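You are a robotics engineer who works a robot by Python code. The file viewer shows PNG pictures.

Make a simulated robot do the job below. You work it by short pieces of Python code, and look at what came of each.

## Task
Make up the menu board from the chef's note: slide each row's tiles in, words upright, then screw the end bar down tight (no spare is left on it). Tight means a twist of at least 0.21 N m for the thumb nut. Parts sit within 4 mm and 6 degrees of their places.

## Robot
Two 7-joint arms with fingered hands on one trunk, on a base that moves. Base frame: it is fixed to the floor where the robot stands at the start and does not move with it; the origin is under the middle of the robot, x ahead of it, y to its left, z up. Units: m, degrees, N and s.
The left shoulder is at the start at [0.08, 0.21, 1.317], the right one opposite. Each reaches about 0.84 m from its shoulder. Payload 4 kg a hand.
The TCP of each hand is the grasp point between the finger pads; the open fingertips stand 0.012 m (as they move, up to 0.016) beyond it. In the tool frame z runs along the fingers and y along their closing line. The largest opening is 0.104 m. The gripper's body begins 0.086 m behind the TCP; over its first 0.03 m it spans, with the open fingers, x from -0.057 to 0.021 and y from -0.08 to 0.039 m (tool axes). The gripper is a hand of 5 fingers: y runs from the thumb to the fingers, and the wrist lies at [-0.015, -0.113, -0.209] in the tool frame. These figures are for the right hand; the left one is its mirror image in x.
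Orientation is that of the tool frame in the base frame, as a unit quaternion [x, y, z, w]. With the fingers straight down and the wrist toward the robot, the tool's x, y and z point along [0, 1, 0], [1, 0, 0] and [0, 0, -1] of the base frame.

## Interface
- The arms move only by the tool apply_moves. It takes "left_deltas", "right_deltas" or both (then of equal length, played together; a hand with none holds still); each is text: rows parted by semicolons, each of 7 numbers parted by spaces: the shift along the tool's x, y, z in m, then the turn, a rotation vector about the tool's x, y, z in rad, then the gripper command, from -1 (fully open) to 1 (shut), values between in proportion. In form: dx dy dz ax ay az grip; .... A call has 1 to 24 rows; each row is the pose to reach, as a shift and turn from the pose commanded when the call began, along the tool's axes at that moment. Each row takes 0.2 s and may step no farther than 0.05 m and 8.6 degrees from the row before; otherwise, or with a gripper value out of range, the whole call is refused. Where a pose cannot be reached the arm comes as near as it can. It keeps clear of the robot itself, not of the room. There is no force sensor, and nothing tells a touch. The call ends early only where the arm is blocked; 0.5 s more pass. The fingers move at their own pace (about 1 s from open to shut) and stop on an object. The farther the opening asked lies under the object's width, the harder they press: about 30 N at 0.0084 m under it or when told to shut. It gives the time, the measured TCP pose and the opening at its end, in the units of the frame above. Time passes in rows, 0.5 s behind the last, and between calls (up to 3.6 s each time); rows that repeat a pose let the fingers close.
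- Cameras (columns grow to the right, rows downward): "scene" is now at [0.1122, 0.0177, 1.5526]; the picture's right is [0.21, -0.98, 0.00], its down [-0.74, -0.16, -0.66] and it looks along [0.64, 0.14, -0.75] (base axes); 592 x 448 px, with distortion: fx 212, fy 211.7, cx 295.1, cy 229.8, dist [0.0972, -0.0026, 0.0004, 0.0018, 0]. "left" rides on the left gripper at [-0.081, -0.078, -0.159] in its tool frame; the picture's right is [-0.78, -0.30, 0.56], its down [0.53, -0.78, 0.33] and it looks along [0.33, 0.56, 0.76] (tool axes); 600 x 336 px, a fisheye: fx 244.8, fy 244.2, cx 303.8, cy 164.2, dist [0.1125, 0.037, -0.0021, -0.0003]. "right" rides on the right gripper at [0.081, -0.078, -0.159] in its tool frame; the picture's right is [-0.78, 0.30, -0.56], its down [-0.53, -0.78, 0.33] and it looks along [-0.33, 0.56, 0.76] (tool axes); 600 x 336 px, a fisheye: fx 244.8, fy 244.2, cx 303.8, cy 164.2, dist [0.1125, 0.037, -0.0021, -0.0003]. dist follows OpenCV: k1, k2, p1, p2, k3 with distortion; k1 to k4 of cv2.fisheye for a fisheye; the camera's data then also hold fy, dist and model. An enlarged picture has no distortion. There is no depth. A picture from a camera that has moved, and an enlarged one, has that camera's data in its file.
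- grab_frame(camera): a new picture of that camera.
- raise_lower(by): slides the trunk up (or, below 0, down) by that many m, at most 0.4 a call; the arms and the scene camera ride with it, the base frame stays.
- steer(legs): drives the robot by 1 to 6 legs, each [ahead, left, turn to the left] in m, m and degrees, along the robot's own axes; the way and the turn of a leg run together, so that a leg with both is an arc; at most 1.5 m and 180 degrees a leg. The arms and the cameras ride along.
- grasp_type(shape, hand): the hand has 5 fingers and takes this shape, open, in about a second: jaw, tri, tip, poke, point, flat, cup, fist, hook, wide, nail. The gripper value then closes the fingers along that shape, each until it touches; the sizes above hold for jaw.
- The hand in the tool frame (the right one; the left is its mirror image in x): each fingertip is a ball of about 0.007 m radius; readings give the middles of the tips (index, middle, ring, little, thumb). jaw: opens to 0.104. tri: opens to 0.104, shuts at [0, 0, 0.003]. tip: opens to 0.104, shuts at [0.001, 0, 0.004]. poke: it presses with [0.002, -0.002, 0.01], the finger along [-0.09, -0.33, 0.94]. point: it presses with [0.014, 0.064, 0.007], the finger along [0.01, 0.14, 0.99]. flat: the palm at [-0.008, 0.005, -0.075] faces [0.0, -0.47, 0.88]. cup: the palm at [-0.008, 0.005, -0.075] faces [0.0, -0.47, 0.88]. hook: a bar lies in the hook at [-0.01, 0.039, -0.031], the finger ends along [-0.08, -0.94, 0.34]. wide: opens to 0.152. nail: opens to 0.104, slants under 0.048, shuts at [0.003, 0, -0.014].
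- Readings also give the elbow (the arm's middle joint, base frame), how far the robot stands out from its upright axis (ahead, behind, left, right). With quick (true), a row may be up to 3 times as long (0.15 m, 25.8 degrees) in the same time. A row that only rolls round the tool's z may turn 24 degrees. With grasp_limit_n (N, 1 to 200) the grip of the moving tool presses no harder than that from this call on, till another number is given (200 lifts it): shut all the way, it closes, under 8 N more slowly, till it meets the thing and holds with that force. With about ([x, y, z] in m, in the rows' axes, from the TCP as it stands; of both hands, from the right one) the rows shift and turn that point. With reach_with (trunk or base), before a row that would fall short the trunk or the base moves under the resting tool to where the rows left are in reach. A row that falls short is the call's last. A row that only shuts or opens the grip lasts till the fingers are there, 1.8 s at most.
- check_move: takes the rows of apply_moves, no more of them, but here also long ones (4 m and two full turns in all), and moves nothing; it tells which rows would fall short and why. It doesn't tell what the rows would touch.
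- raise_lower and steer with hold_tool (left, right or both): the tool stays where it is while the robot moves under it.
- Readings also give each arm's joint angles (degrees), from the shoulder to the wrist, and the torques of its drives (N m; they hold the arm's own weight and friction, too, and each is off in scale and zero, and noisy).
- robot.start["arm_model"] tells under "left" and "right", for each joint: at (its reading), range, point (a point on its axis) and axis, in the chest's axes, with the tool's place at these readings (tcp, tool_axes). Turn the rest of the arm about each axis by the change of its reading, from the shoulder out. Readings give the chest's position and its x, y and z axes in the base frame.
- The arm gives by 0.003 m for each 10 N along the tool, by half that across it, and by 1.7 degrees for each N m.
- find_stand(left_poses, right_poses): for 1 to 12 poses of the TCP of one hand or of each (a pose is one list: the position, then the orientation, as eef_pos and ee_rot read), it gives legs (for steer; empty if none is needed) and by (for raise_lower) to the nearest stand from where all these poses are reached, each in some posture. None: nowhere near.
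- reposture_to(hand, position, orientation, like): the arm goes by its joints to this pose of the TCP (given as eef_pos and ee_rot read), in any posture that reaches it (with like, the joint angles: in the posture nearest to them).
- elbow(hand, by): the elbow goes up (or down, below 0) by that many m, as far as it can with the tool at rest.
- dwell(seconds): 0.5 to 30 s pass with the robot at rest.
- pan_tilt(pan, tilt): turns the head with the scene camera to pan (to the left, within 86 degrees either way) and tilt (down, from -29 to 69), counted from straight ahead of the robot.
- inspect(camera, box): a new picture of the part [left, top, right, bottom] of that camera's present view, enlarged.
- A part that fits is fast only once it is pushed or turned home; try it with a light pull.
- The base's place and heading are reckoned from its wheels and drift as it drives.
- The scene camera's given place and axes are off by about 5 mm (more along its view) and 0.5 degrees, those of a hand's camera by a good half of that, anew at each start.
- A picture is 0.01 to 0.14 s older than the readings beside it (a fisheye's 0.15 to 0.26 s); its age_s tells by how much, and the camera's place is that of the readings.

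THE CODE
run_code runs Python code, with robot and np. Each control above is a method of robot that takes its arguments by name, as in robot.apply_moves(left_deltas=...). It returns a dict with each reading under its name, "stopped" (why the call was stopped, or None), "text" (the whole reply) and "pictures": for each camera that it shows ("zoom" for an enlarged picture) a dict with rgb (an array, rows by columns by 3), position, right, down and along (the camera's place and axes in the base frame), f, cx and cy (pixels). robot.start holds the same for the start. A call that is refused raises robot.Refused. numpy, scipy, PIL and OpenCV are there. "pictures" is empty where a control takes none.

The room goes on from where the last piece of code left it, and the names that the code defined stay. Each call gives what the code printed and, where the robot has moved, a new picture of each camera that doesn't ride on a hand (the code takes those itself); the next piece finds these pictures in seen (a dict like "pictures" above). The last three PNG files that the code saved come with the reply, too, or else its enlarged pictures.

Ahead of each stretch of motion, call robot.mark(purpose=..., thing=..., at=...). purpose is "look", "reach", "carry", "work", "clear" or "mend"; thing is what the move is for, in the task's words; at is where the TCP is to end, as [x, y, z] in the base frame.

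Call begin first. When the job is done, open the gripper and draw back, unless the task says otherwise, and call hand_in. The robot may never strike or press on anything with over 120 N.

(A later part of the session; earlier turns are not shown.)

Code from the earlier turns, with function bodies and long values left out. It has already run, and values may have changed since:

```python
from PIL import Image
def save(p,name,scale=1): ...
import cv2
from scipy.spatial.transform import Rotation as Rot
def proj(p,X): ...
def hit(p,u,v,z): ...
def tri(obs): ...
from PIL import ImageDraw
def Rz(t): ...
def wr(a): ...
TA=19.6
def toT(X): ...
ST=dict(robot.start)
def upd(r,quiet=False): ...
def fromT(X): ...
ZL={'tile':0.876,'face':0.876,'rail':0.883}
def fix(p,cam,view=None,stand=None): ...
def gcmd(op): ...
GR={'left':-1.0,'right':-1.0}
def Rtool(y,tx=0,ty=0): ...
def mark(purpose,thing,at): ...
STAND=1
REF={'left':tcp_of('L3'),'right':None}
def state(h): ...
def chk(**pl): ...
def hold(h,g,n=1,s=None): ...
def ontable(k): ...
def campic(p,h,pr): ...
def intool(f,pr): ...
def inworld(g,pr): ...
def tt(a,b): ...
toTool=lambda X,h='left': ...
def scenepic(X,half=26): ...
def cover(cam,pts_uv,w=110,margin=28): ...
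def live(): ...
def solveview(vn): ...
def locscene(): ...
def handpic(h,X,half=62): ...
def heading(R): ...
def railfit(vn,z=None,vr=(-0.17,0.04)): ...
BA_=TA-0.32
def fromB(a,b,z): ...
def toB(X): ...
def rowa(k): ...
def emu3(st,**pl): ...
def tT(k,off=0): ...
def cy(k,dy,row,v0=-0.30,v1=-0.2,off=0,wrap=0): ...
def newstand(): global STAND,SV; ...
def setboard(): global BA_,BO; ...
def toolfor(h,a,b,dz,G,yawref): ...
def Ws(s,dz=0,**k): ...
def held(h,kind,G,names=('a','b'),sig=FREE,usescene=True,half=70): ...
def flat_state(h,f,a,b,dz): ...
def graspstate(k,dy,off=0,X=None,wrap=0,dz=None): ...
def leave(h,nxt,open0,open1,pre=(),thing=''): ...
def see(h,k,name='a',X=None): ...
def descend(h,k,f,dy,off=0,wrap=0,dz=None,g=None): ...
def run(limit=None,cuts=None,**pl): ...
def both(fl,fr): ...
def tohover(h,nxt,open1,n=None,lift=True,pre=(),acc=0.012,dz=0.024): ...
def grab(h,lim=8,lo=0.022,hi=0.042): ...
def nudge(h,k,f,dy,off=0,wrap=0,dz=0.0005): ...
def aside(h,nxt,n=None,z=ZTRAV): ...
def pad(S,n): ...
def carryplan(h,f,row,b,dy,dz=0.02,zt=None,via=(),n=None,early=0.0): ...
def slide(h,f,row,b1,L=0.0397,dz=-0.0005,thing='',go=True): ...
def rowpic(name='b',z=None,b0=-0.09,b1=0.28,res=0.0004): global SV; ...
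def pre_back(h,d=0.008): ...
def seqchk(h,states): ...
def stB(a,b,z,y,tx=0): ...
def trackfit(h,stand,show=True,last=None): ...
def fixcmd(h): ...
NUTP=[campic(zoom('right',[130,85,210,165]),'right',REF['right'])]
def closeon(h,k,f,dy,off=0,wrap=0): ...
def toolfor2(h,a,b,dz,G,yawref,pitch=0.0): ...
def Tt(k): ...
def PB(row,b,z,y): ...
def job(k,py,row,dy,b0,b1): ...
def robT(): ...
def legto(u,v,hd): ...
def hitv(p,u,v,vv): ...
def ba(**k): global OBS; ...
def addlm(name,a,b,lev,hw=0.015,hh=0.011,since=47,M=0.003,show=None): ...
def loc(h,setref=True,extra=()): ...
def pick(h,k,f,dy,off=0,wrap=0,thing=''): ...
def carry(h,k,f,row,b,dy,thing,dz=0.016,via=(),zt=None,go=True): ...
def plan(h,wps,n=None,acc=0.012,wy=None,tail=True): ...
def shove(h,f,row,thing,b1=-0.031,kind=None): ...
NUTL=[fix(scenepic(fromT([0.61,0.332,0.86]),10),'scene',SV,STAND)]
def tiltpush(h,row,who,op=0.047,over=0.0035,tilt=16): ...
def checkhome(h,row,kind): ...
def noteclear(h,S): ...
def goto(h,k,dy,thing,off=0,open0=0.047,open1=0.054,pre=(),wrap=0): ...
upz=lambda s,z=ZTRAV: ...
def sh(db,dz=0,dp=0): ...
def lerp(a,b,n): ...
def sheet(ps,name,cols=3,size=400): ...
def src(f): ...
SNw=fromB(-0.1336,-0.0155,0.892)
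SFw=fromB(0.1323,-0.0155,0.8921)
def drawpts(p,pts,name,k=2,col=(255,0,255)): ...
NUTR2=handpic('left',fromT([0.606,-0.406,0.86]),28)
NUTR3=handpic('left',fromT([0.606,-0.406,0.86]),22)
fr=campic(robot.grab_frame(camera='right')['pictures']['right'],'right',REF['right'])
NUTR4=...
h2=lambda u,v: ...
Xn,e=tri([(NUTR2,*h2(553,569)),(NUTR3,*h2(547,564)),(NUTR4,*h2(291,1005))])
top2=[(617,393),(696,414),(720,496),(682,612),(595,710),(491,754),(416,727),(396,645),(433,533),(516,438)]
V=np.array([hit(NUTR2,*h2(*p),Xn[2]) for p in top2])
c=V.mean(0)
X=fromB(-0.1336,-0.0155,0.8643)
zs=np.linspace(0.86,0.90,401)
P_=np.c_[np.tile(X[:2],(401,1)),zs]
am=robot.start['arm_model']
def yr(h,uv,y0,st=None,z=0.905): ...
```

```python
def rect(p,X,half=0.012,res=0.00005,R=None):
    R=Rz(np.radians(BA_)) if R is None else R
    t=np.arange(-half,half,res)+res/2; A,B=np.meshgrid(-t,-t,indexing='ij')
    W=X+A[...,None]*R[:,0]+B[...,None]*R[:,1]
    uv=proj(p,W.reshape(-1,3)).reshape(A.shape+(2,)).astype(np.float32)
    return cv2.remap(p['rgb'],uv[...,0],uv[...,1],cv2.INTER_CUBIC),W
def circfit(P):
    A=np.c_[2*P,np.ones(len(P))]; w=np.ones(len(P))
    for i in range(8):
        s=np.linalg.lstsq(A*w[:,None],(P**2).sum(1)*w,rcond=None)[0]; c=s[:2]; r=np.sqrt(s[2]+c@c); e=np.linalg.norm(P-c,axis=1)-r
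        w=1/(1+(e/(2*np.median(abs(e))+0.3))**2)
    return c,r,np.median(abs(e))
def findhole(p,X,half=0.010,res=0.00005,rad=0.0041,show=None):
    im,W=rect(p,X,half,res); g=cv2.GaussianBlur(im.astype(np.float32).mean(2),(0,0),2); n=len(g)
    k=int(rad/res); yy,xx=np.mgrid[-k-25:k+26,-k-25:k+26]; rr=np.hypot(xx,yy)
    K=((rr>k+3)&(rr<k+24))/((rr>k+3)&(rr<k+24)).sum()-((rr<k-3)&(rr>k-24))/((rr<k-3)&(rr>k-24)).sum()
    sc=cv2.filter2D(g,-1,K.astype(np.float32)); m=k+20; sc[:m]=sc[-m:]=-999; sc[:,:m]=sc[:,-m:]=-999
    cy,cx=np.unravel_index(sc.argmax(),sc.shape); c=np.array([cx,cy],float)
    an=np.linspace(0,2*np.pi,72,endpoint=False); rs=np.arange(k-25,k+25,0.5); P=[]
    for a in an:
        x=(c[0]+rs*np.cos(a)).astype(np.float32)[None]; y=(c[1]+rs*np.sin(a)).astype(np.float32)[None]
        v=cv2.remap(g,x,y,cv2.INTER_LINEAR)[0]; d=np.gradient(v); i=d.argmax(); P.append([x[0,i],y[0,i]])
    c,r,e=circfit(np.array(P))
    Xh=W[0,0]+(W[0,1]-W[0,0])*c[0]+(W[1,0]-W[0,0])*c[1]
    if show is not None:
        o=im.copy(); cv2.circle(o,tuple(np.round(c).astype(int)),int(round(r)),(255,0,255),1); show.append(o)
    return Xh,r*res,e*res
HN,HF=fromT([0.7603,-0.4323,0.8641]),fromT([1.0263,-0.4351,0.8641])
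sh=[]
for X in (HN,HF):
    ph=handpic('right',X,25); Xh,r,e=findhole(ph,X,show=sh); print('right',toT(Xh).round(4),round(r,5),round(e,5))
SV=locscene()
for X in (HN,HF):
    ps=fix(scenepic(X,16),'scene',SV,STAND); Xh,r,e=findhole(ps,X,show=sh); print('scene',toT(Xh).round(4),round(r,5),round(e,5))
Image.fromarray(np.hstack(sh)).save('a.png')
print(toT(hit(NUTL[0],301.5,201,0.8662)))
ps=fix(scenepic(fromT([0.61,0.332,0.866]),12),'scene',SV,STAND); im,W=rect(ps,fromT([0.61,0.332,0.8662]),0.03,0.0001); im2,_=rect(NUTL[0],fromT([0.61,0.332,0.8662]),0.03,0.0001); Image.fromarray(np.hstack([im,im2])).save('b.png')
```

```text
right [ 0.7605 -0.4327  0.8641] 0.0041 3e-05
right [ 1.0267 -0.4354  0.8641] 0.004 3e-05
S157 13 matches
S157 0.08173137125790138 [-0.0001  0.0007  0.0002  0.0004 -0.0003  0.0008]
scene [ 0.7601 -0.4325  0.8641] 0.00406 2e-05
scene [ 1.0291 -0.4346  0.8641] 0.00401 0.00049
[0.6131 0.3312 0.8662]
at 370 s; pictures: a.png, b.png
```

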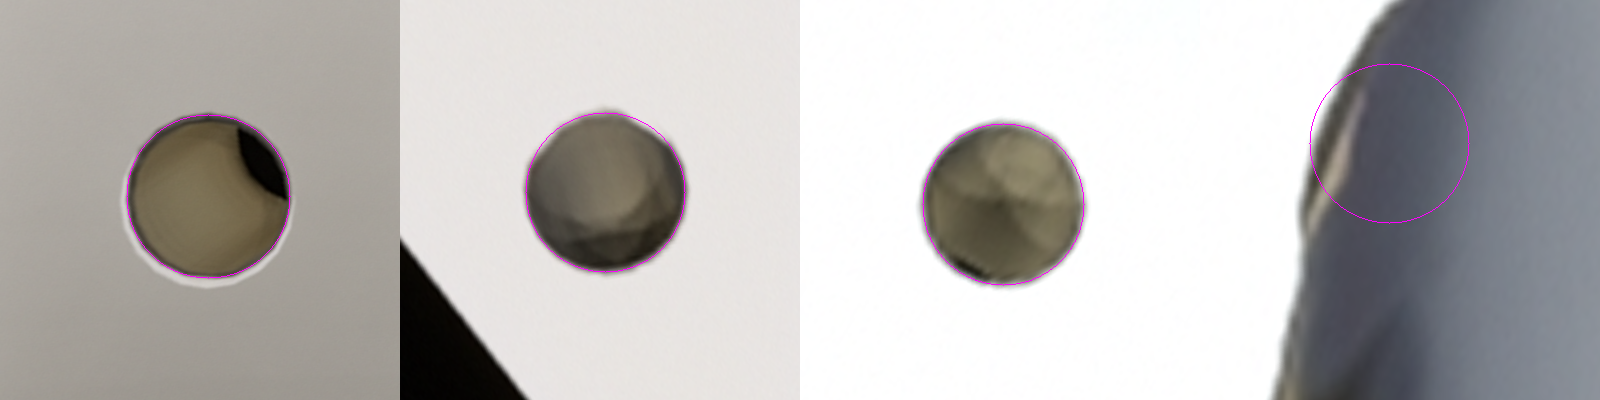

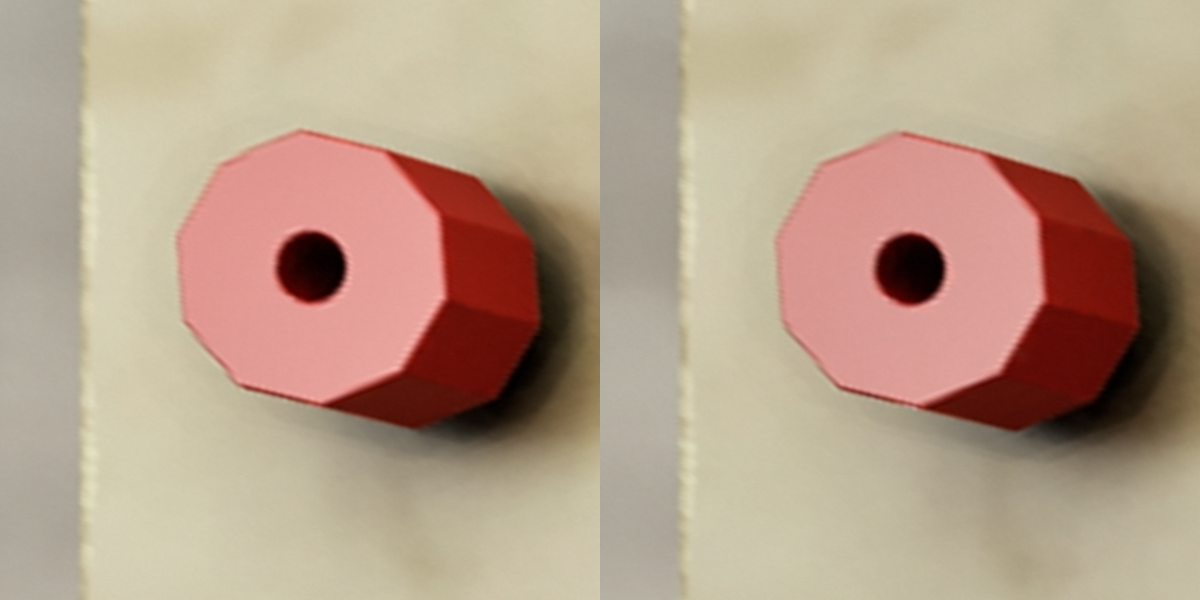

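```python
from scipy.optimize import least_squares
NR,NH,NHOLE=0.01368,0.0108,0.00355
def nutmodel(R_=None):
    R_=R_ or NR; P=[];T=[];K=[]
    V=[np.array([R_*np.cos(a),R_*np.sin(a),0]) for a in np.radians(np.arange(11)*36)]
    for i in range(10):
        t=(V[i+1]-V[i])/np.linalg.norm(V[i+1]-V[i]); nrm=(V[i]+V[i+1])/np.linalg.norm(V[i]+V[i+1])
        for s in np.linspace(0.15,0.85,6):
            p=V[i]+(V[i+1]-V[i])*s; P.append(p);T.append(t);K.append((0,nrm)); P.append(p-[0,0,NH]);T.append(t);K.append((1,nrm))
    for a in np.radians(np.arange(24)*15):
        P.append(np.array([NHOLE*np.cos(a),NHOLE*np.sin(a),0]));T.append(np.array([-np.sin(a),np.cos(a),0]));K.append((2,np.zeros(3)))
    return np.array(P),np.array(T),np.array([k[0] for k in K]),np.array([k[1] for k in K])
def redness(im):
    f=im.astype(np.float32); return (f[...,0]-np.maximum(f[...,1],f[...,2]))/(f[...,0]+25)
def fitnut(pics,X,R,sig=(.005,.005,.005,5,5,20),M0=0.003,show=None,verbose=True):
    P,T,K,N=nutmodel(); X0,R0=np.array(X,float),R.copy(); x=np.zeros(6); sg=np.r_[sig[:3],np.radians(sig[3:])]
    pr=lambda x:(X0+x[:3],Rot.from_rotvec(x[3:]).as_matrix()@R0)
    ims=[(cv2.GaussianBlur(p['rgb'].astype(np.float32),(0,0),1.0),cv2.GaussianBlur(redness(p['rgb']),(0,0),1.0)) for p in pics]
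    for M in (M0,M0*0.6,0.001,0.0006,0.0004):
        Xc,Rc=pr(x); obs=[]
        for p,(im,rd) in zip(pics,ims):
            W=Xc+P@Rc.T; view=p['position']-W; front=np.einsum('ij,ij->i',N@Rc.T,view)/np.linalg.norm(view,axis=1)
            ok=(K!=1)|(front>0.15); uv=proj(p,W); t=proj(p,W+1e-4*T@Rc.T)-uv; t/=np.linalg.norm(t,axis=1)[:,None]; n=np.c_[t[:,1],-t[:,0]]
            out=np.where((K==1)[:,None],-Rc[:,2],np.where((K==2)[:,None],-(P@Rc.T),N@Rc.T)); sgn=np.sign(np.einsum('ij,ij->i',proj(p,W+1e-4*out/np.linalg.norm(out,axis=1)[:,None])-uv,n)); n*=sgn[:,None]
            sc=p['f']/np.linalg.norm(p['position']-Xc); m=max(3,M*sc); s=np.arange(-m,m+.01,0.5)
            mx=(uv[:,0,None]+s*n[:,0,None]).astype(np.float32); my=(uv[:,1,None]+s*n[:,1,None]).astype(np.float32)
            r=cv2.remap(rd,mx,my,cv2.INTER_LINEAR); c=cv2.remap(im,mx,my,cv2.INTER_LINEAR)
            gr=-np.gradient(r,axis=1)*200; gc=np.linalg.norm(np.gradient(c,axis=1),axis=2); gd=-np.gradient(c.sum(2),axis=1)
            inner=(K==0)&(front>0.05); g=np.where(inner[:,None],gc*(r>0.25),np.where((K==2)[:,None],gd,gr))
            rin=cv2.remap(rd,(uv[:,0]-n[:,0]*(m+2)*0.5)[None].astype(np.float32),(uv[:,1]-n[:,1]*(m+2)*0.5)[None].astype(np.float32),cv2.INTER_LINEAR)[0]
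            i=g.argmax(1); ok&=(g.max(1)>2.0)&(i>0)&(i<len(s)-1)&((rin>0.18)|(M>0.0011))
            obs.append((p,ok,n,uv+s[i][:,None]*n,sc))
        def res(x,full=True):
            Xc,Rc=pr(x); r=np.concatenate([np.einsum('ij,ij->i',proj(p,Xc+P[ok]@Rc.T)-q[ok],n[ok])/sc for p,ok,n,q,sc in obs])
            if not full: return r
            s0=max(M/6,0.00008); r=r/s0; r=np.sign(r)*np.sqrt(np.log1p(r*r))*0.6
            return np.r_[r,x/sg]
        x=least_squares(res,x,x_scale=[1e-3]*3+[.03]*3).x
    e=res(x,False); Xc,Rc=pr(x)
    if verbose: print('nut n',len(e),'med mm',round(np.median(abs(e))*1e3,3),'T',toT(Xc).round(4),'tilt',np.degrees(toT(Rc[:,2])[:2]).round(1),'phase T',round((np.degrees(np.arctan2(Rc[1,0],Rc[0,0]))-TA)%36,1))
    if show:
        p,ok,n,q,sc=obs[0]; im=Image.fromarray(p['rgb']); im=im.resize((im.width*2,im.height*2),Image.LANCZOS); d=ImageDraw.Draw(im)
        for (u,v),o,k in zip(proj(p,Xc+P@Rc.T)*2+0.5,ok,K):
            if o or k!=1: d.ellipse([u-2,v-2,u+2,v+2],fill=(0,255,0) if o else (0,0,255))
        im.save(show+'.png')
    return Xc,Rc
NUT={}
NUT['R']=fitnut([NUTR2,NUTR3,NUTR4],fromT([0.606,-0.406,0.8662]),Rz(np.radians(TA+11.5)),show='a')
for p in (NUTR2,NUTR3): fitnut([p],*NUT['R'])
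NUT['L']=fitnut([ps],fromT([0.6133,0.3309,0.8662]),Rz(np.radians(TA+3)),sig=(.005,.005,.0002,.2,.2,20),show='b')
def stT(u,v,z,y,g=0): return np.r_[fromT([u,v,z]),TA+y,0,0,g]
sl=[stT(0.62,-0.12,0.918,-85),stT(0.613,0.331,0.918,-51),stT(0.613,0.331,0.866,-51),stT(0.613,0.331,0.925,-51),stT(0.80,-0.01,0.93,-45),stT(0.82,-0.1,0.93,40),stT(0.843,-0.201,0.93,125),stT(0.843,-0.201,0.895,125)]+[stT(0.843,-0.201,0.895,y) for y in range(100,-161,-26)]
print(seqchk('left',sl)); print(noteclear('left',np.array(sl)))
```

```text
nut n 286 med mm 0.176 T [ 0.6062 -0.4067  0.8659] tilt [-0.1 -0.1] phase T 11.3
nut n 113 med mm 0.062 T [ 0.6057 -0.4046  0.8673] tilt [0.3 0.3] phase T 11.0
nut n 111 med mm 0.062 T [ 0.6055 -0.4042  0.8679] tilt [0.3 0.2] phase T 10.9
nut n 102 med mm 0.135 T [0.6133 0.3307 0.8663] tilt [-0.1 -0.2] phase T 4.1
every row is in reach
0.05
at 370 s; pictures: scene, a.png, b.png
```

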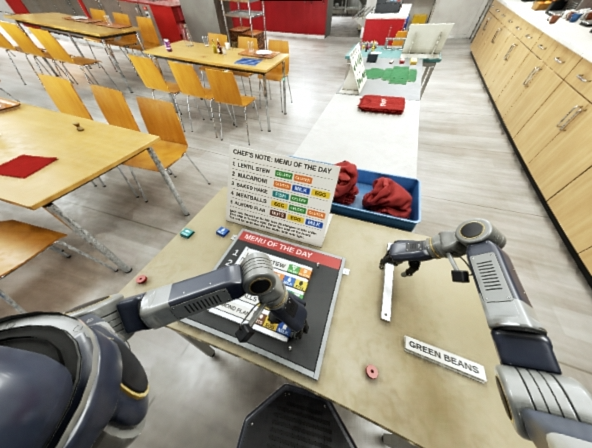

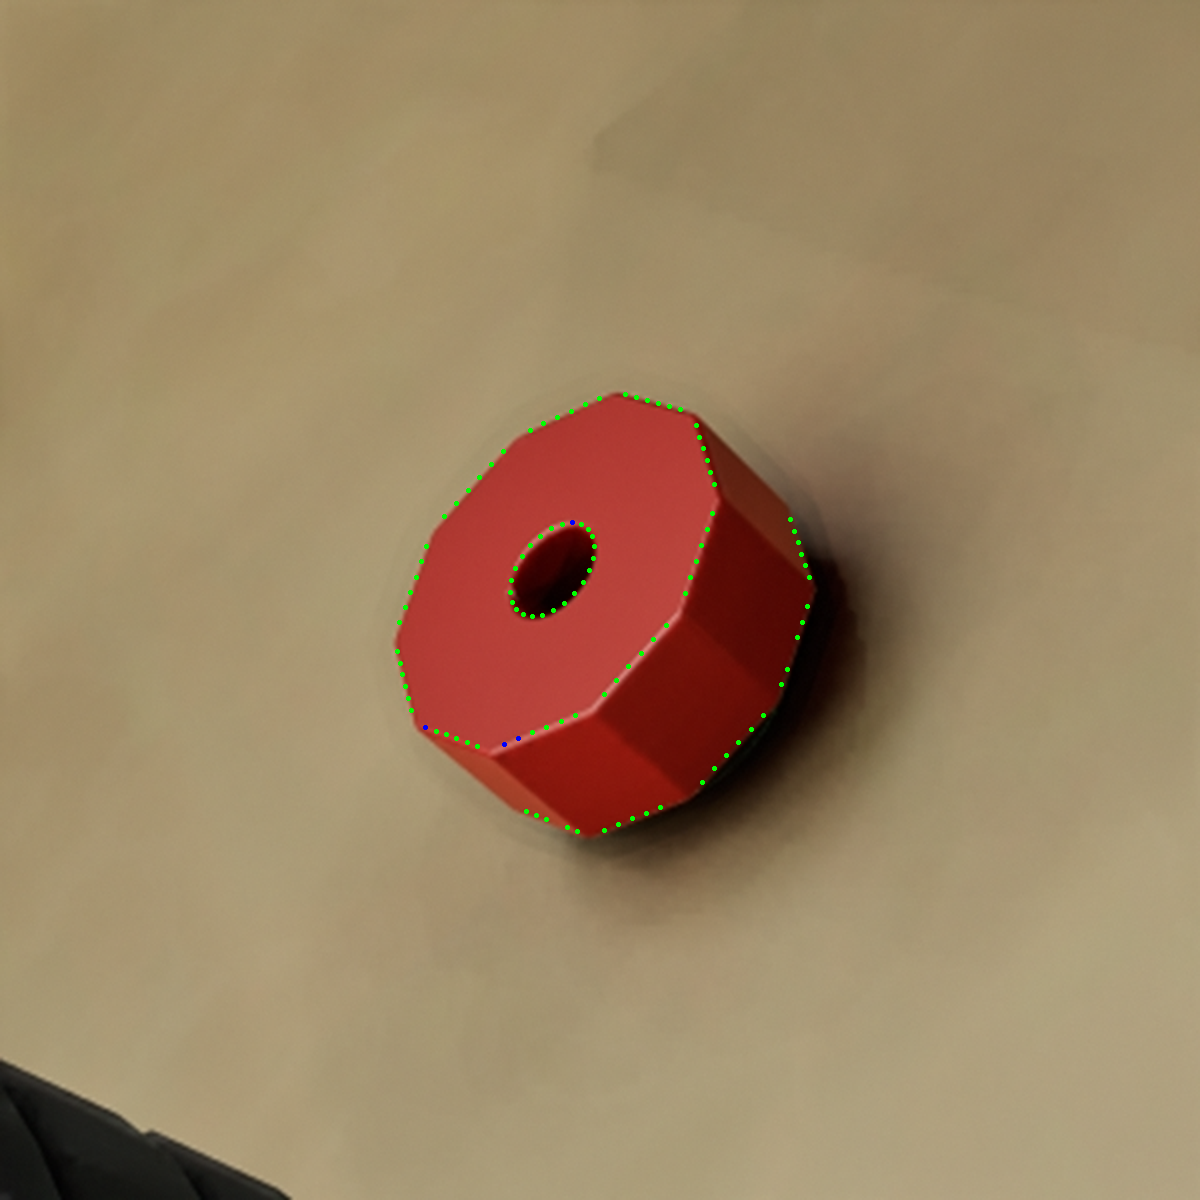

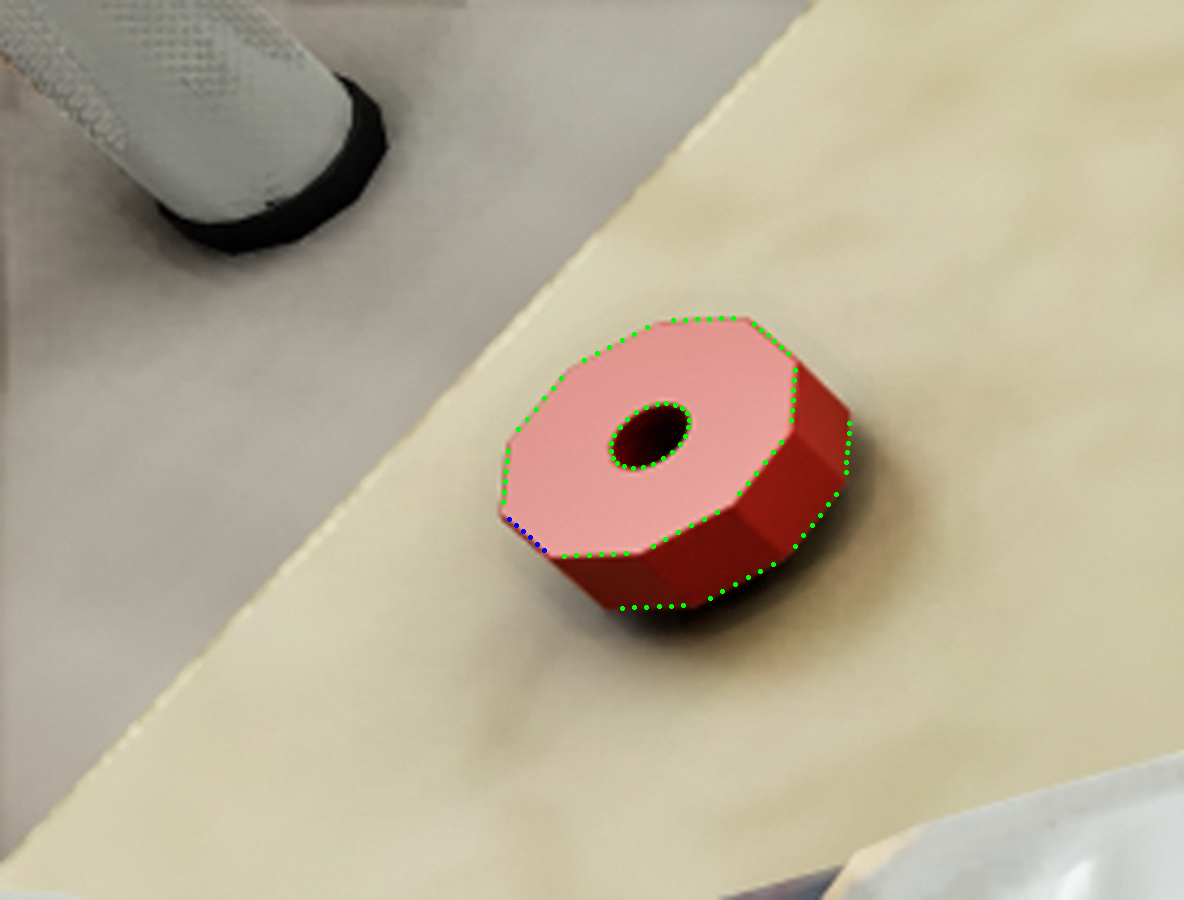

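```python
NR,NH=0.01377,0.0109
HN,HF=fromT([0.7603,-0.4326,0.8641]),fromT([1.0264,-0.4353,0.8641]); BARC=(HN+HF)/2; bth=np.degrees(np.arctan2(*(HF-HN)[1::-1]))
gB=np.r_[BARC+[0,0,0.0003],bth+90,0,0,0]
gL=np.r_[NUT['L'][0]+[0,0,-0.0005],TA+4.1+18-72,0,0,0]; gL[:3]-=Rtool(gL[3])[:,1]*0.0007
SL=tohover('left',gL,0.046,pre=pre_back('left'),dz=0.024)
print(len(SL),chk(left=SL),noteclear('left',SL))
mark('reach','end bar',gB[:3]); upd(robot.grasp_type(shape='tri',hand='right')); GR['right']=-1.0
SR=plan('right',[Ws(gB,0.015,g=gcmd(0.042),r=0.005,v=0.008),Ws(gB,v=0.005)],acc=0.005); print(len(SR),chk(right=SR)); print(SR[:,[2,6]].round(3))
```

```text
21 every row is in reach 0.261
9 every row is in reach
[[ 0.896 -0.78 ]
 [ 0.889 -0.381]
 [ 0.882  0.016]
 [ 0.877  0.172]
 [ 0.873  0.192]
 [ 0.868  0.192]
 [ 0.865  0.192]
 [ 0.865  0.192]
 [ 0.864  0.192]]
at 371 s; pictures: scene
```

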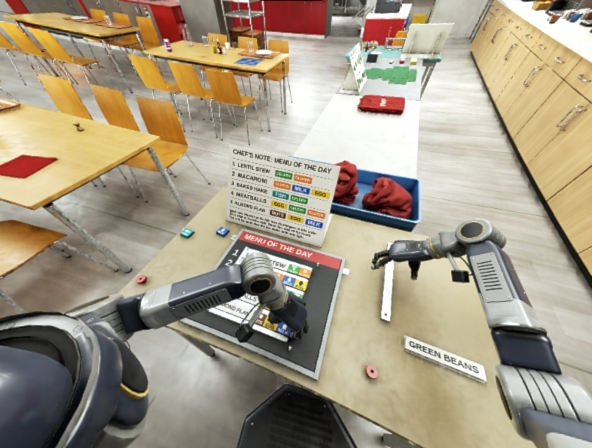

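```python
SR=plan('right',[Ws(gB,0.015,g=gcmd(0.042),r=0.005,v=0.008),Ws(gB,v=0.005)],n=len(SL),acc=0.005); print(len(SR),chk(right=SR,left=SL))
mark('reach','end bar and left thumb nut',gB[:3]); run(left=SL,right=SR)
loc('left'); ph=handpic('left',NUT['L'][0],50); nl=fitnut([ph],*NUT['L'],sig=(.005,.005,.0003,.2,.2,20),show='a'); print('in tool',intool(nl,REF['left'])[0]*1e3)
loc('right'); sh=[]; Xh,r,e=findhole(handpic('right',HN,25),HN,show=sh); print(toT(Xh),r,e,'bar centre in tool',intool((BARC,np.eye(3)),REF['right'])[0]*1e3, state('right')[3]-bth)
save(robot.grab_frame(camera='right')['pictures']['right'],'b.png',2)
```

```text
21 every row is in reach
left t=376.3 rows 21 read-cmd mm [1.9 0.4 0.3] deg [-0.09  0.26  0.01] open 0.0455 q [  82   68  -79   34  104  -89 -110] chest z 1.2785
right t=376.3 rows 21 read-cmd mm [0.1 3.3 0.8] deg [0.37 0.34 0.06] open 0.0419 q [ 35  43 -44  58  65 -86 -82] chest z 1.2785
L158 10 matches
L158 n 9 med 0.02 seen-ref mm [0.5 2.1 1.5] deg [-0.03  0.15  0.08] T [0.614  0.3331 0.8913]
nut n 108 med mm 0.069 T [0.6129 0.3312 0.8667] tilt [ 0.1 -0.2] phase T 4.3
in tool [-2.0636  0.827  24.6429]
R159 3 matches
R159 n 3 med 0.05 seen-ref mm [0.1 2.1 1. ] deg [ 0.3   0.33 -0.05] T [ 0.8941 -0.432   0.8654]
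[ 0.7607 -0.4327  0.8641] 0.004098477832807526 2.9504954908737702e-05 bar centre in tool [ 0.7811 -1.9249  1.3259] 90.30354742587001
at 376 s; pictures: scene, a.png, b.png
```

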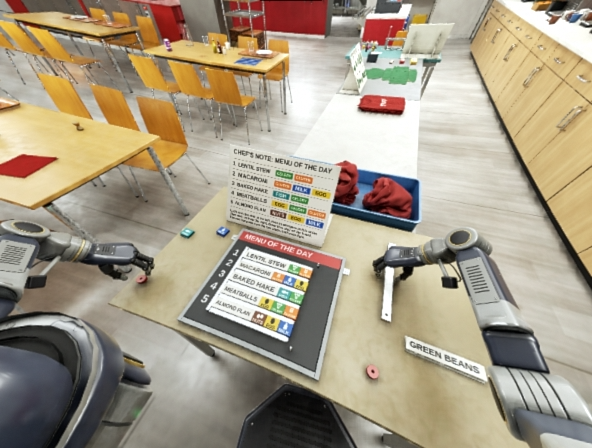

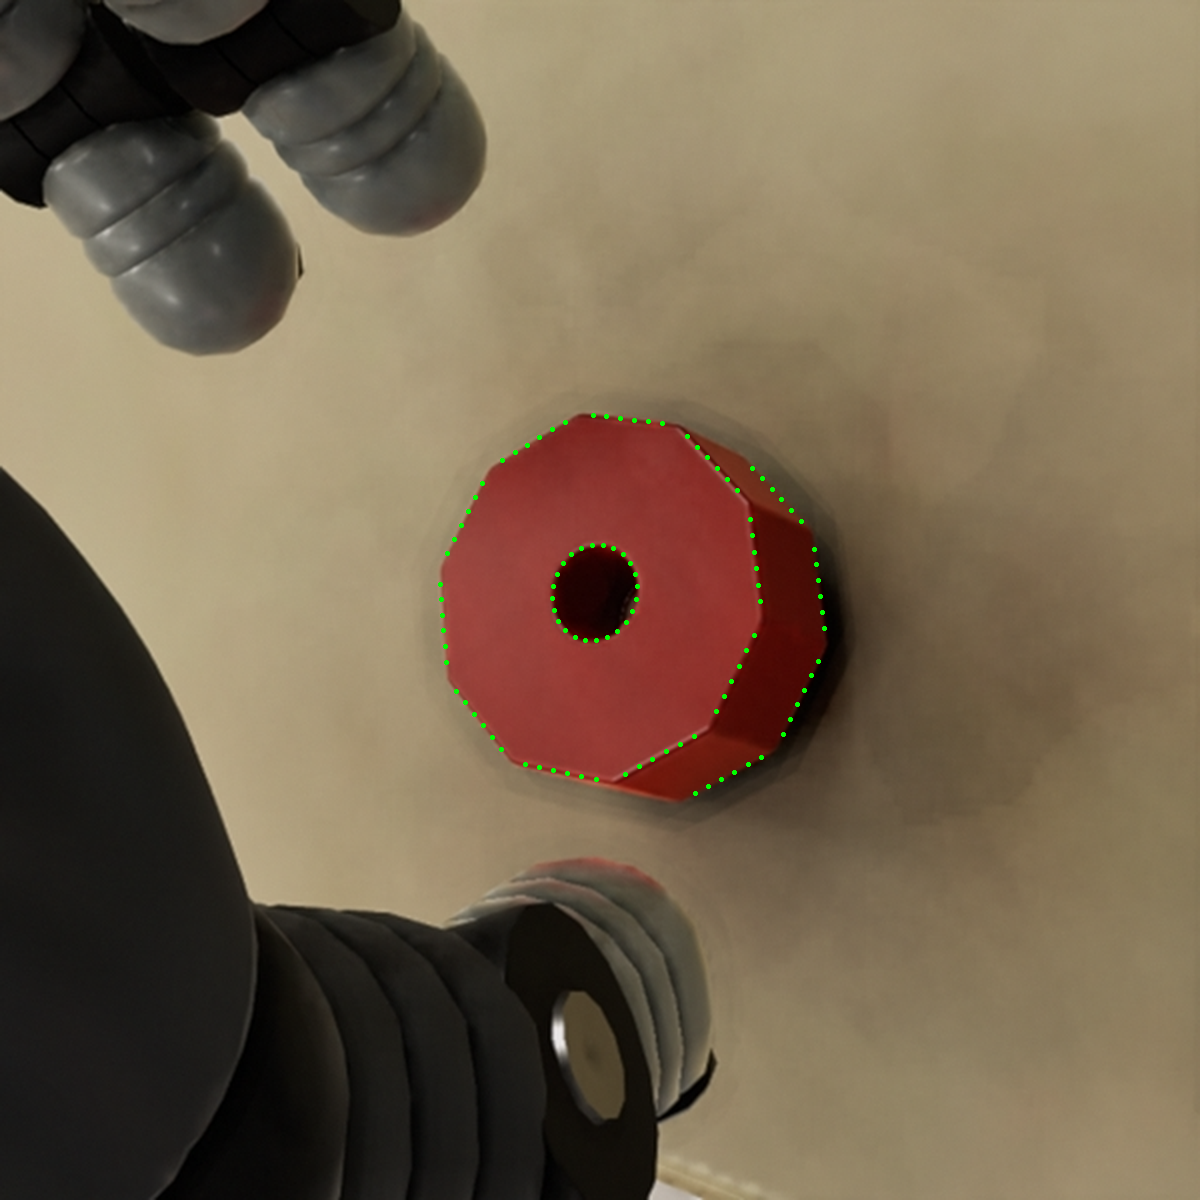

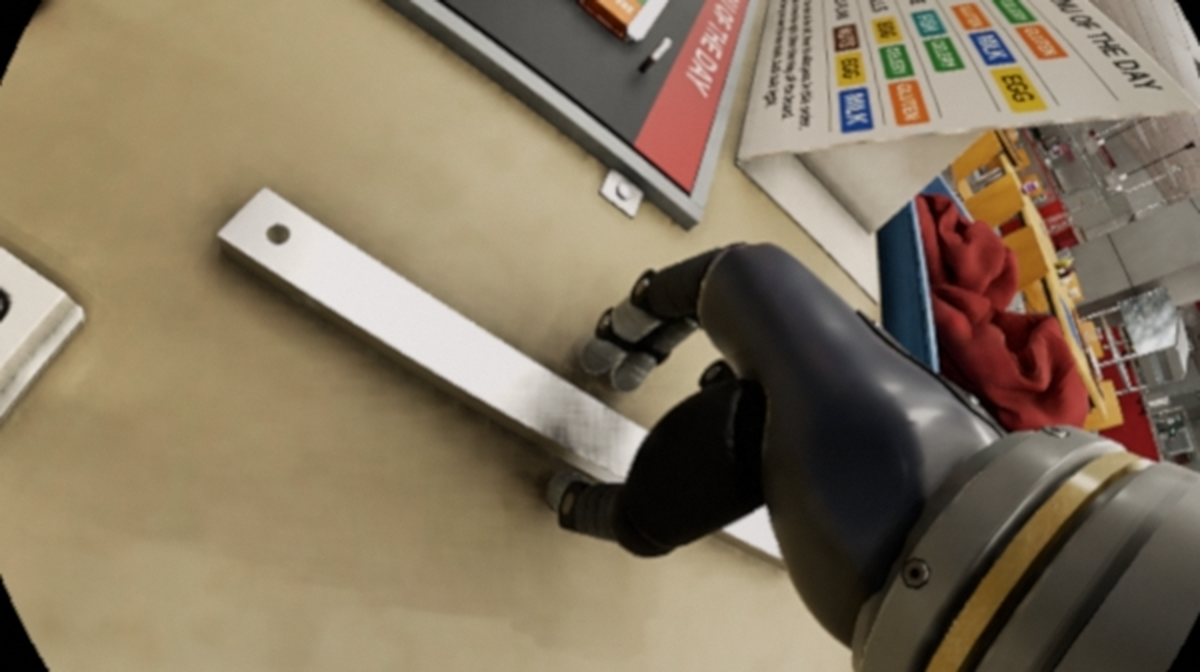

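```python
gL=np.r_[nl[0][:2],0.8662-0.0005,TA+4.3+18-72,0,0,0]; gL[:3]-=Rtool(gL[3])[:,1]*0.0007
SL=plan('left',[Ws(gL,0.012,g=gcmd(0.040),r=0.004,v=0.008),Ws(gL,v=0.005)],acc=0.005)
g2=gB.copy(); g2[:3]+=Rtool(gB[3])[:,1]*0.0003
SR=plan('right',[Ws(g2,g=gcmd(0.036),v=0.002)],n=len(SL),acc=0.002)
SL=np.vstack([SL,hold('left',1.0,4,s=SL[-1])]); SR=np.vstack([SR,hold('right',1.0,4,s=SR[-1])]); print(len(SL),len(SR),chk(left=SL,right=SR))
mark('reach','end bar and left thumb nut',gB[:3]); run(limit=12,left=SL,right=SR)
print(ST['left_fingertips'],ST['right_fingertips'],ST['left_joint torques'],ST['right_joint torques'])
loc('left'); ph=handpic('left',nl[0],50); nl=fitnut([ph],*nl,sig=(.003,.003,.0005,2,2,20),show='a'); GN=intool(nl,REF['left']); print('in tool',GN[0]*1e3)
loc('right'); Xh,r,e=findhole(handpic('right',HN,25),HN); print(toT(Xh),r,e,'bar centre in tool',intool((BARC,np.eye(3)),REF['right'])[0]*1e3, state('right')[3]-bth)
save(handpic('right',BARC,60),'b.png',2)
```

```text
11 11 every row is in reach
left t=380.1 rows 11 read-cmd mm [-1.5 -1.9 -0.3] deg [-0.29  0.26  0.01] open 0.0205 q [  80   66  -80   30  104  -87 -114] chest z 1.2806
right t=380.1 rows 11 read-cmd mm [ 1.   0.2 -1.3] deg [-0.1  -0.15  0.21] open 0.0193 q [ 35  43 -44  57  65 -86 -82] chest z 1.2806
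[[-0.0086, 0.0151, 0.0042], [0.009, 0.017, 0.0045], [0.0253, -0.0071, -0.0639], [0.0357, -0.0074, -0.0689], [-0.0002, -0.0187, 0.0023]] [[0.0087, 0.016, 0.004], [-0.0096, 0.0169, 0.0046], [-0.0258, -0.0058, -0.0634], [-0.0356, -0.007, -0.0688], [-0.0001, -0.0172, 0.0031]] [-0.35, 12.43, 3.08, 2.75, 0.72, -0.34, -0.06] [0.48, 12.94, 3.6, 4.37, 1.17, 0.32, 0.02]
L160 6 matches
L160 n 5 med 0.04 seen-ref mm [-1.3 -1.2 -0.6] deg [-0.18  0.14  0.01] T [0.6108 0.3311 0.8651]
nut n 96 med mm 0.056 T [0.6115 0.3327 0.8678] tilt [1.8 1.2] phase T 3.3
in tool [ 1.5166 -0.7975 -2.6088]
R161 3 matches
R161 n 3 med 0.04 seen-ref mm [ 0.3 -0.9 -0.4] deg [-0.18 -0.13  0.25] T [ 0.8933 -0.4346  0.864 ]
[ 0.7609 -0.4328  0.8641] 0.004099552541892337 2.1934852307725807e-05 bar centre in tool [-0.0067  0.6552 -0.1405] 89.82299365438962
at 380 s; pictures: scene, a.png, b.png
```

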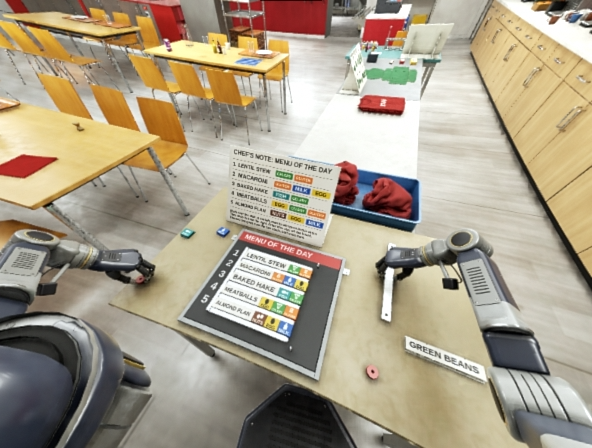

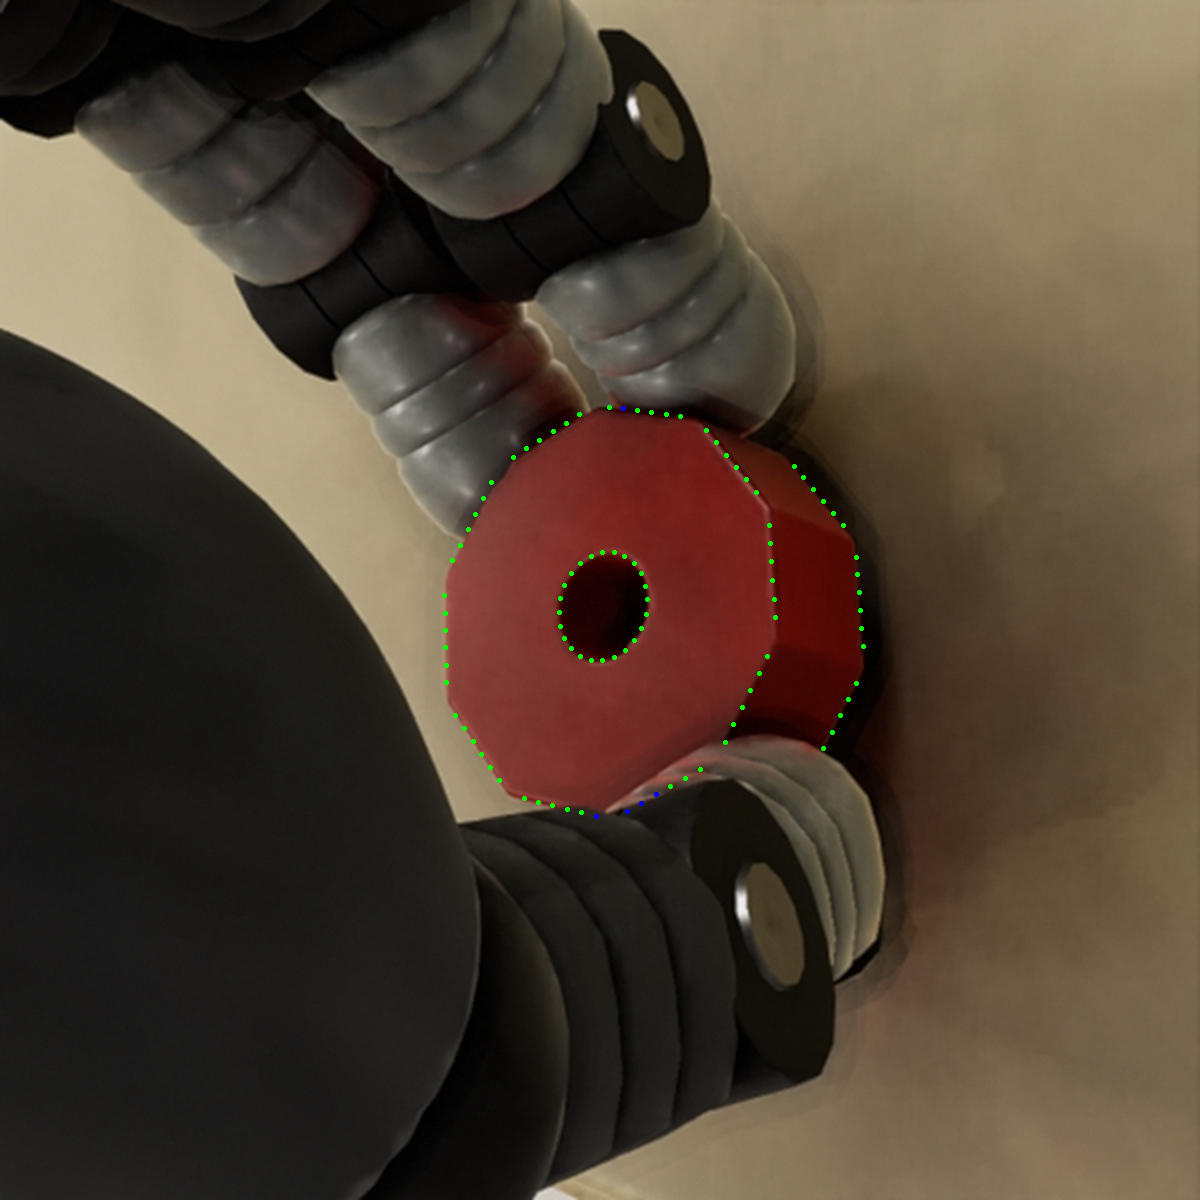

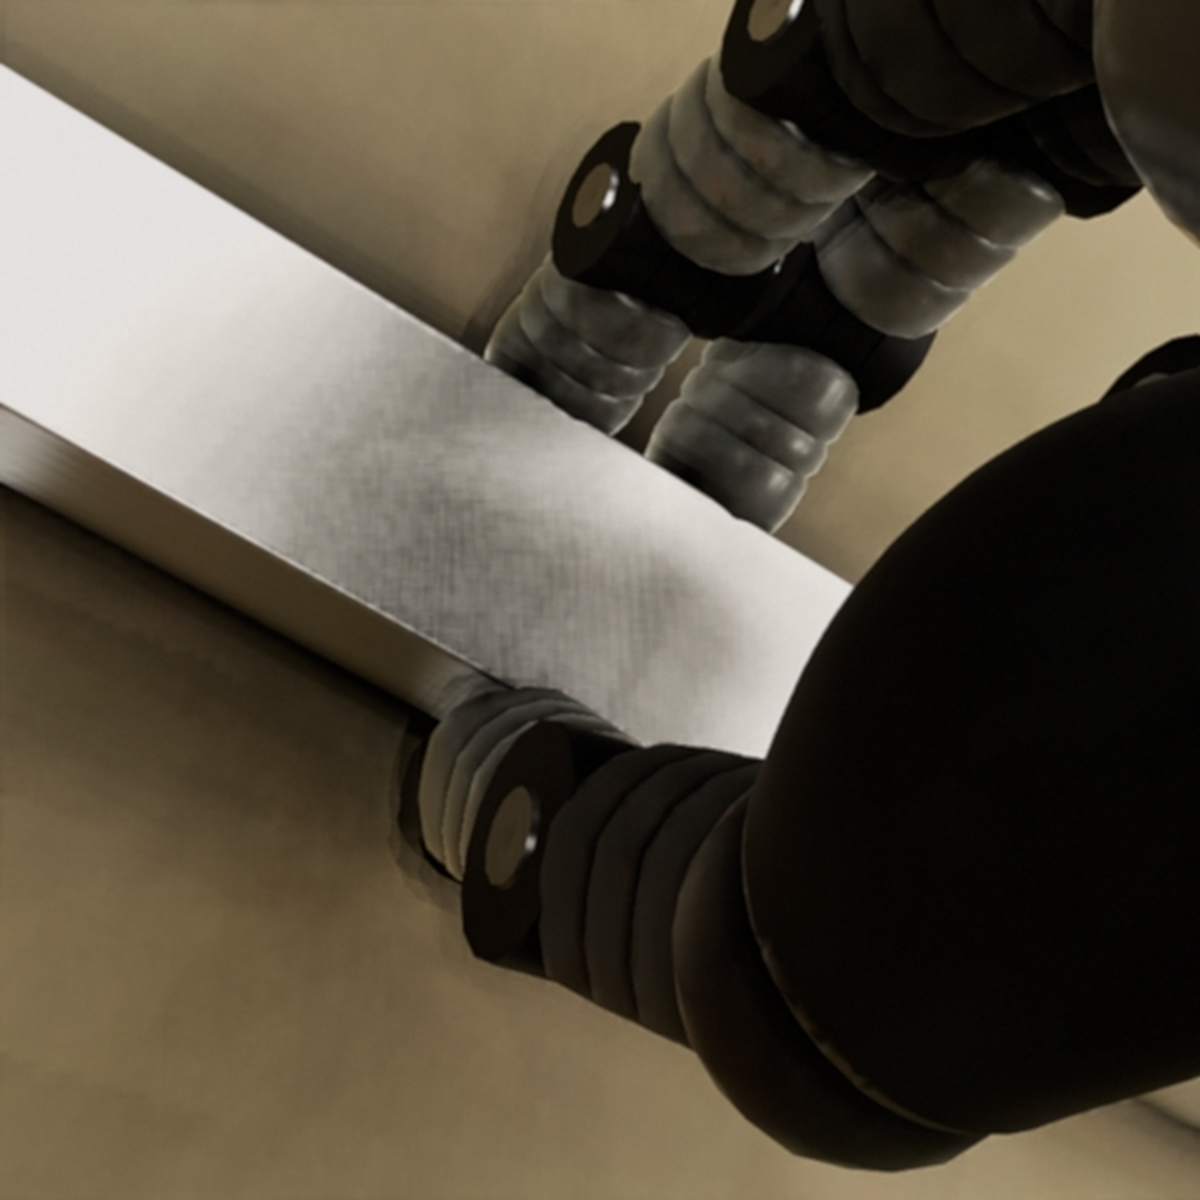

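```python
HN0,HF0=fromT([0.7607,-0.4328,0.8641]),fromT([1.0266,-0.4355,0.8641])
Rb=Rz(np.radians(bth)); GB=intool(((HN0+HF0)/2,Rb),REF['right']); print(GB[0]*1e3)
def barstate(G,dz,X=None):
    """tool state that puts the bar's top middle dz over its seat, square on the studs; keeps the tool's tilt"""
    f=inworld(G,REF['right']); s=state('right').copy(); dy=wr(BA_-heading(f[1])); rel=Rz(np.radians(dy))@(REF['right'][0]-f[0])
    s[:3]=(SNw+SFw)/2*[1,1,0]+[0,0,ZL['face']+0.014+dz]+rel; s[3]+=dy; return s
pB=barstate(GB,0.037); s=state('right')
SR=plan('right',[Ws(s,0.004,r=0.002,v=0.006),Ws(upz(s,0.928),r=0.03,v=0.02),Ws(upz(pB,0.928),r=0.012,v=0.028),Ws(pB,v=0.008)],n=21,acc=0.008)
wL=stT(0.80,-0.01,0.93,-45); s=state('left')
SL=plan('left',[Ws(upz(s,0.93),r=0.03,v=0.02),Ws(wL)],n=21,acc=0.008)
print(len(SR),len(SL),chk(left=SL,right=SR),noteclear('left',SL),noteclear('right',SR)); print(np.array([toT(x[:3]) for x in SR]).round(3)[::2])
```

```text
[-0.3093  0.4592 -0.1422]
21 21 every row is in reach 0.105 0.14
[[ 0.893 -0.435  0.869]
 [ 0.893 -0.435  0.895]
 [ 0.884 -0.422  0.926]
 [ 0.858 -0.389  0.928]
 [ 0.825 -0.349  0.928]
 [ 0.793 -0.308  0.928]
 [ 0.761 -0.267  0.928]
 [ 0.73  -0.228  0.928]
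 [ 0.712 -0.206  0.926]
 [ 0.709 -0.203  0.916]
 [ 0.709 -0.203  0.915]]
at 380 s; pictures: scene
```

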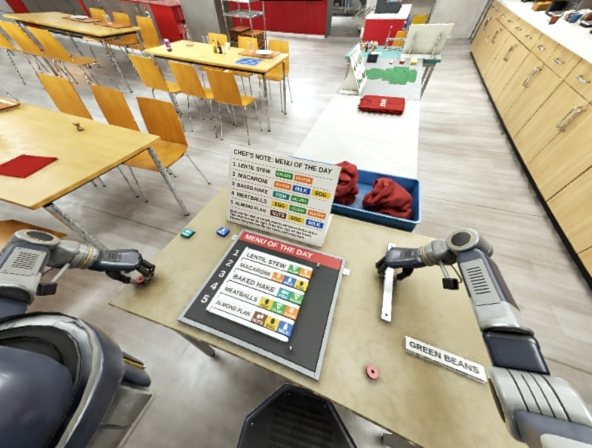

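```python
mark('carry','end bar',pB[:3]); run(left=SL[:3],right=SR[:3]); print(ST['right_joint torques'],ST['right_fingertips'])
loc('right'); f=inworld(GB,REF['right']); X=f[0]-0.133*f[1][:,0]; sh=[]
ph=handpic('right',X,25); Xh,r,e=findhole(ph,X,show=sh); print(toT(X),toT(Xh),r,e)
SV=locscene(); ps=fix(scenepic(X,16),'scene',SV,STAND); Xs,r,e=findhole(ps,X,show=sh); print(toT(Xs),r,e)
Xt,e=tri([(ph,*proj(ph,Xh)[0]),(ps,*proj(ps,Xs)[0])]); print(toT(Xt),e)
save(robot.grab_frame(camera='right')['pictures']['right'],'b.png',2)
```

```text
left t=381.2 rows 3 read-cmd mm [ 0.5 -0.1  0.5] deg [ 0.04 -0.38 -0.28] open 0.0208 q [  83   68  -79   35  104  -90 -109] chest z 1.2796
right t=381.2 rows 3 read-cmd mm [ 0.7  0.7 -0.9] deg [ 0.07 -0.08 -0.4 ] open 0.0192 q [ 37  44 -44  62  66 -89 -78] chest z 1.2796
[0.3, 14.33, 4.58, 4.47, 1.36, 0.33, -0.01] [[0.0087, 0.016, 0.004], [-0.0096, 0.0169, 0.0046], [-0.0257, -0.0054, -0.0648], [-0.0366, -0.0051, -0.069], [-0.0001, -0.0172, 0.0031]]
R162 7 matches
R162 n 7 med 0.10 seen-ref mm [ 0.2 -0.2 -2.4] deg [ 0.01 -0.03 -0.38] T [ 0.8934 -0.4348  0.8923]
[ 0.7607 -0.433   0.8916] [ 0.7615 -0.4336  0.8916] 0.004032621453425087 2.4209431089389e-05
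S163 33 matches
S163 0.09606439107837281 [ 0.0001  0.0007 -0.0002  0.0003 -0.0008  0.001 ]
[ 0.7611 -0.4327  0.8916] 0.004037057984186524 2.2326919011709736e-05
[ 0.7614 -0.4331  0.8907] [0.0002, 0.0002]
at 381 s; pictures: scene, b.png
```

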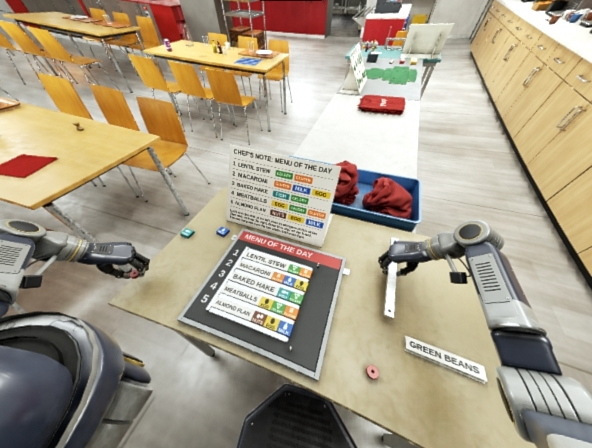

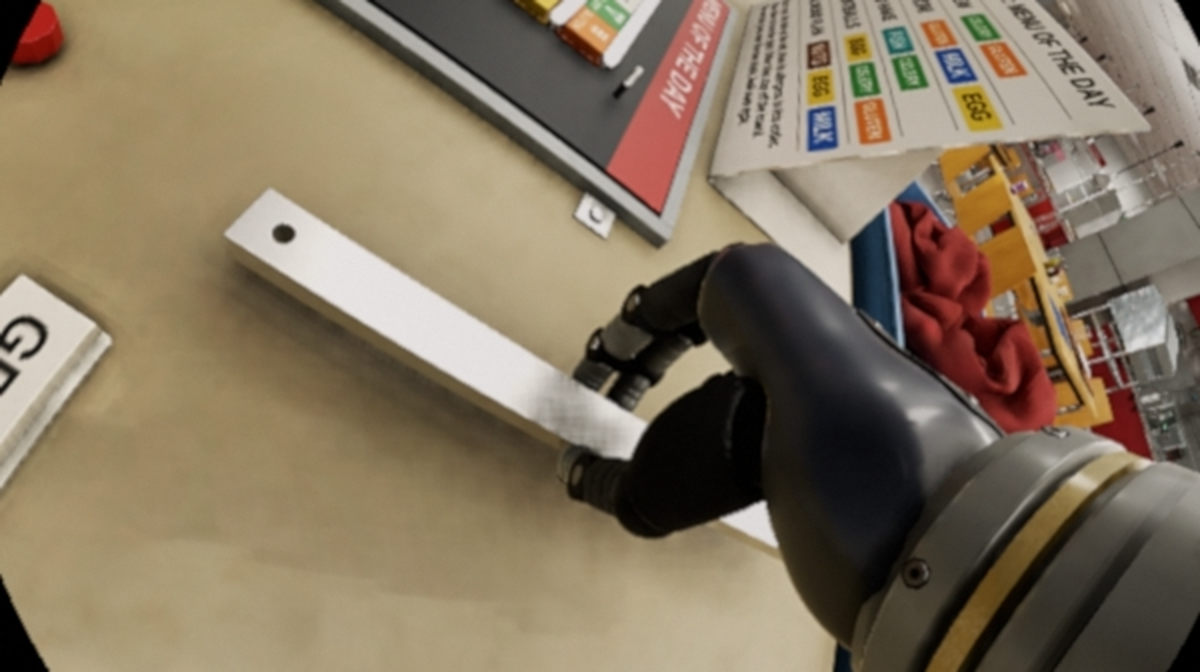

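```python
s=state('right'); pB=barstate(GB,0.037)
SR=plan('right',[Ws(upz(s,0.926),r=0.025,v=0.02),Ws(upz(pB,0.926),r=0.012,v=0.028),Ws(pB,v=0.008)],n=18,acc=0.008)
s=state('left'); SL=plan('left',[Ws(upz(s,0.93),r=0.025,v=0.02),Ws(wL)],n=18,acc=0.008)
t=chk(left=SL,right=SR); print(len(SR),len(SL),t); assert 'every' in t
run(left=SL,right=SR)
def barlook(G,names=True):
    loc('right'); loc('left'); f=inworld(G,REF['right']); Xn=f[0]-0.133*f[1][:,0]; Xf=f[0]+0.133*f[1][:,0]; sh=[]
    global SV; SV=locscene()
    pr=handpic('right',Xn,25); ps=fix(scenepic(Xn,16),'scene',SV,STAND); pl=handpic('left',Xf,25); obs=[]
    for p,X,sg in ((pr,Xn,-1),(ps,Xn,-1),(pl,Xf,1)):
        Xh,r,e=findhole(p,X,show=sh); print('  ',(toB(Xh)*1e3).round(1),round(r*1e3,2),round(e*1e3,3)); obs.append((p,proj(p,Xh)[0],sg))
    Image.fromarray(np.hstack(sh)).save('a.png'); save(pl,'b.png',2); save(ps,'c.png',2)
    return obs,f
obs,f=barlook(GB)
```

```text
18 18 every row is in reach
left t=385.0 rows 18 read-cmd mm [2.9 1.6 1.5] deg [ 0.35 -0.51 -0.05] open 0.0184 q [ 66  61 -90  88  82 -57 -36] chest z 1.2776
right t=385.0 rows 18 read-cmd mm [-0.5  2.3  1.3] deg [ 0.24  0.07 -0.01] open 0.0192 q [ 19  26 -58  98  45 -80 -35] chest z 1.2776
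R164 9 matches
R164 n 9 med 0.04 seen-ref mm [-1.5  0.6  2.3] deg [0.15 0.   0.12] T [ 0.7081 -0.2015  0.9175]
L165 16 matches
L165 n 16 med 0.05 seen-ref mm [1.3 2.5 1.7] deg [ 0.32 -0.54 -0.12] T [ 0.8021 -0.0081  0.9317]
S166 22 matches
S166 0.09405144483888378 [ 0.0001  0.0006 -0.0002  0.0003 -0.0007  0.001 ]
   [-134.1  -15.2  917.1] 3.91 0.044
   [-135.1  -14.5  917.1] 4.0 0.029
   [131.8 -14.6 918.3] 4.04 0.037
at 385 s; pictures: scene, a.png, b.png, c.png
```

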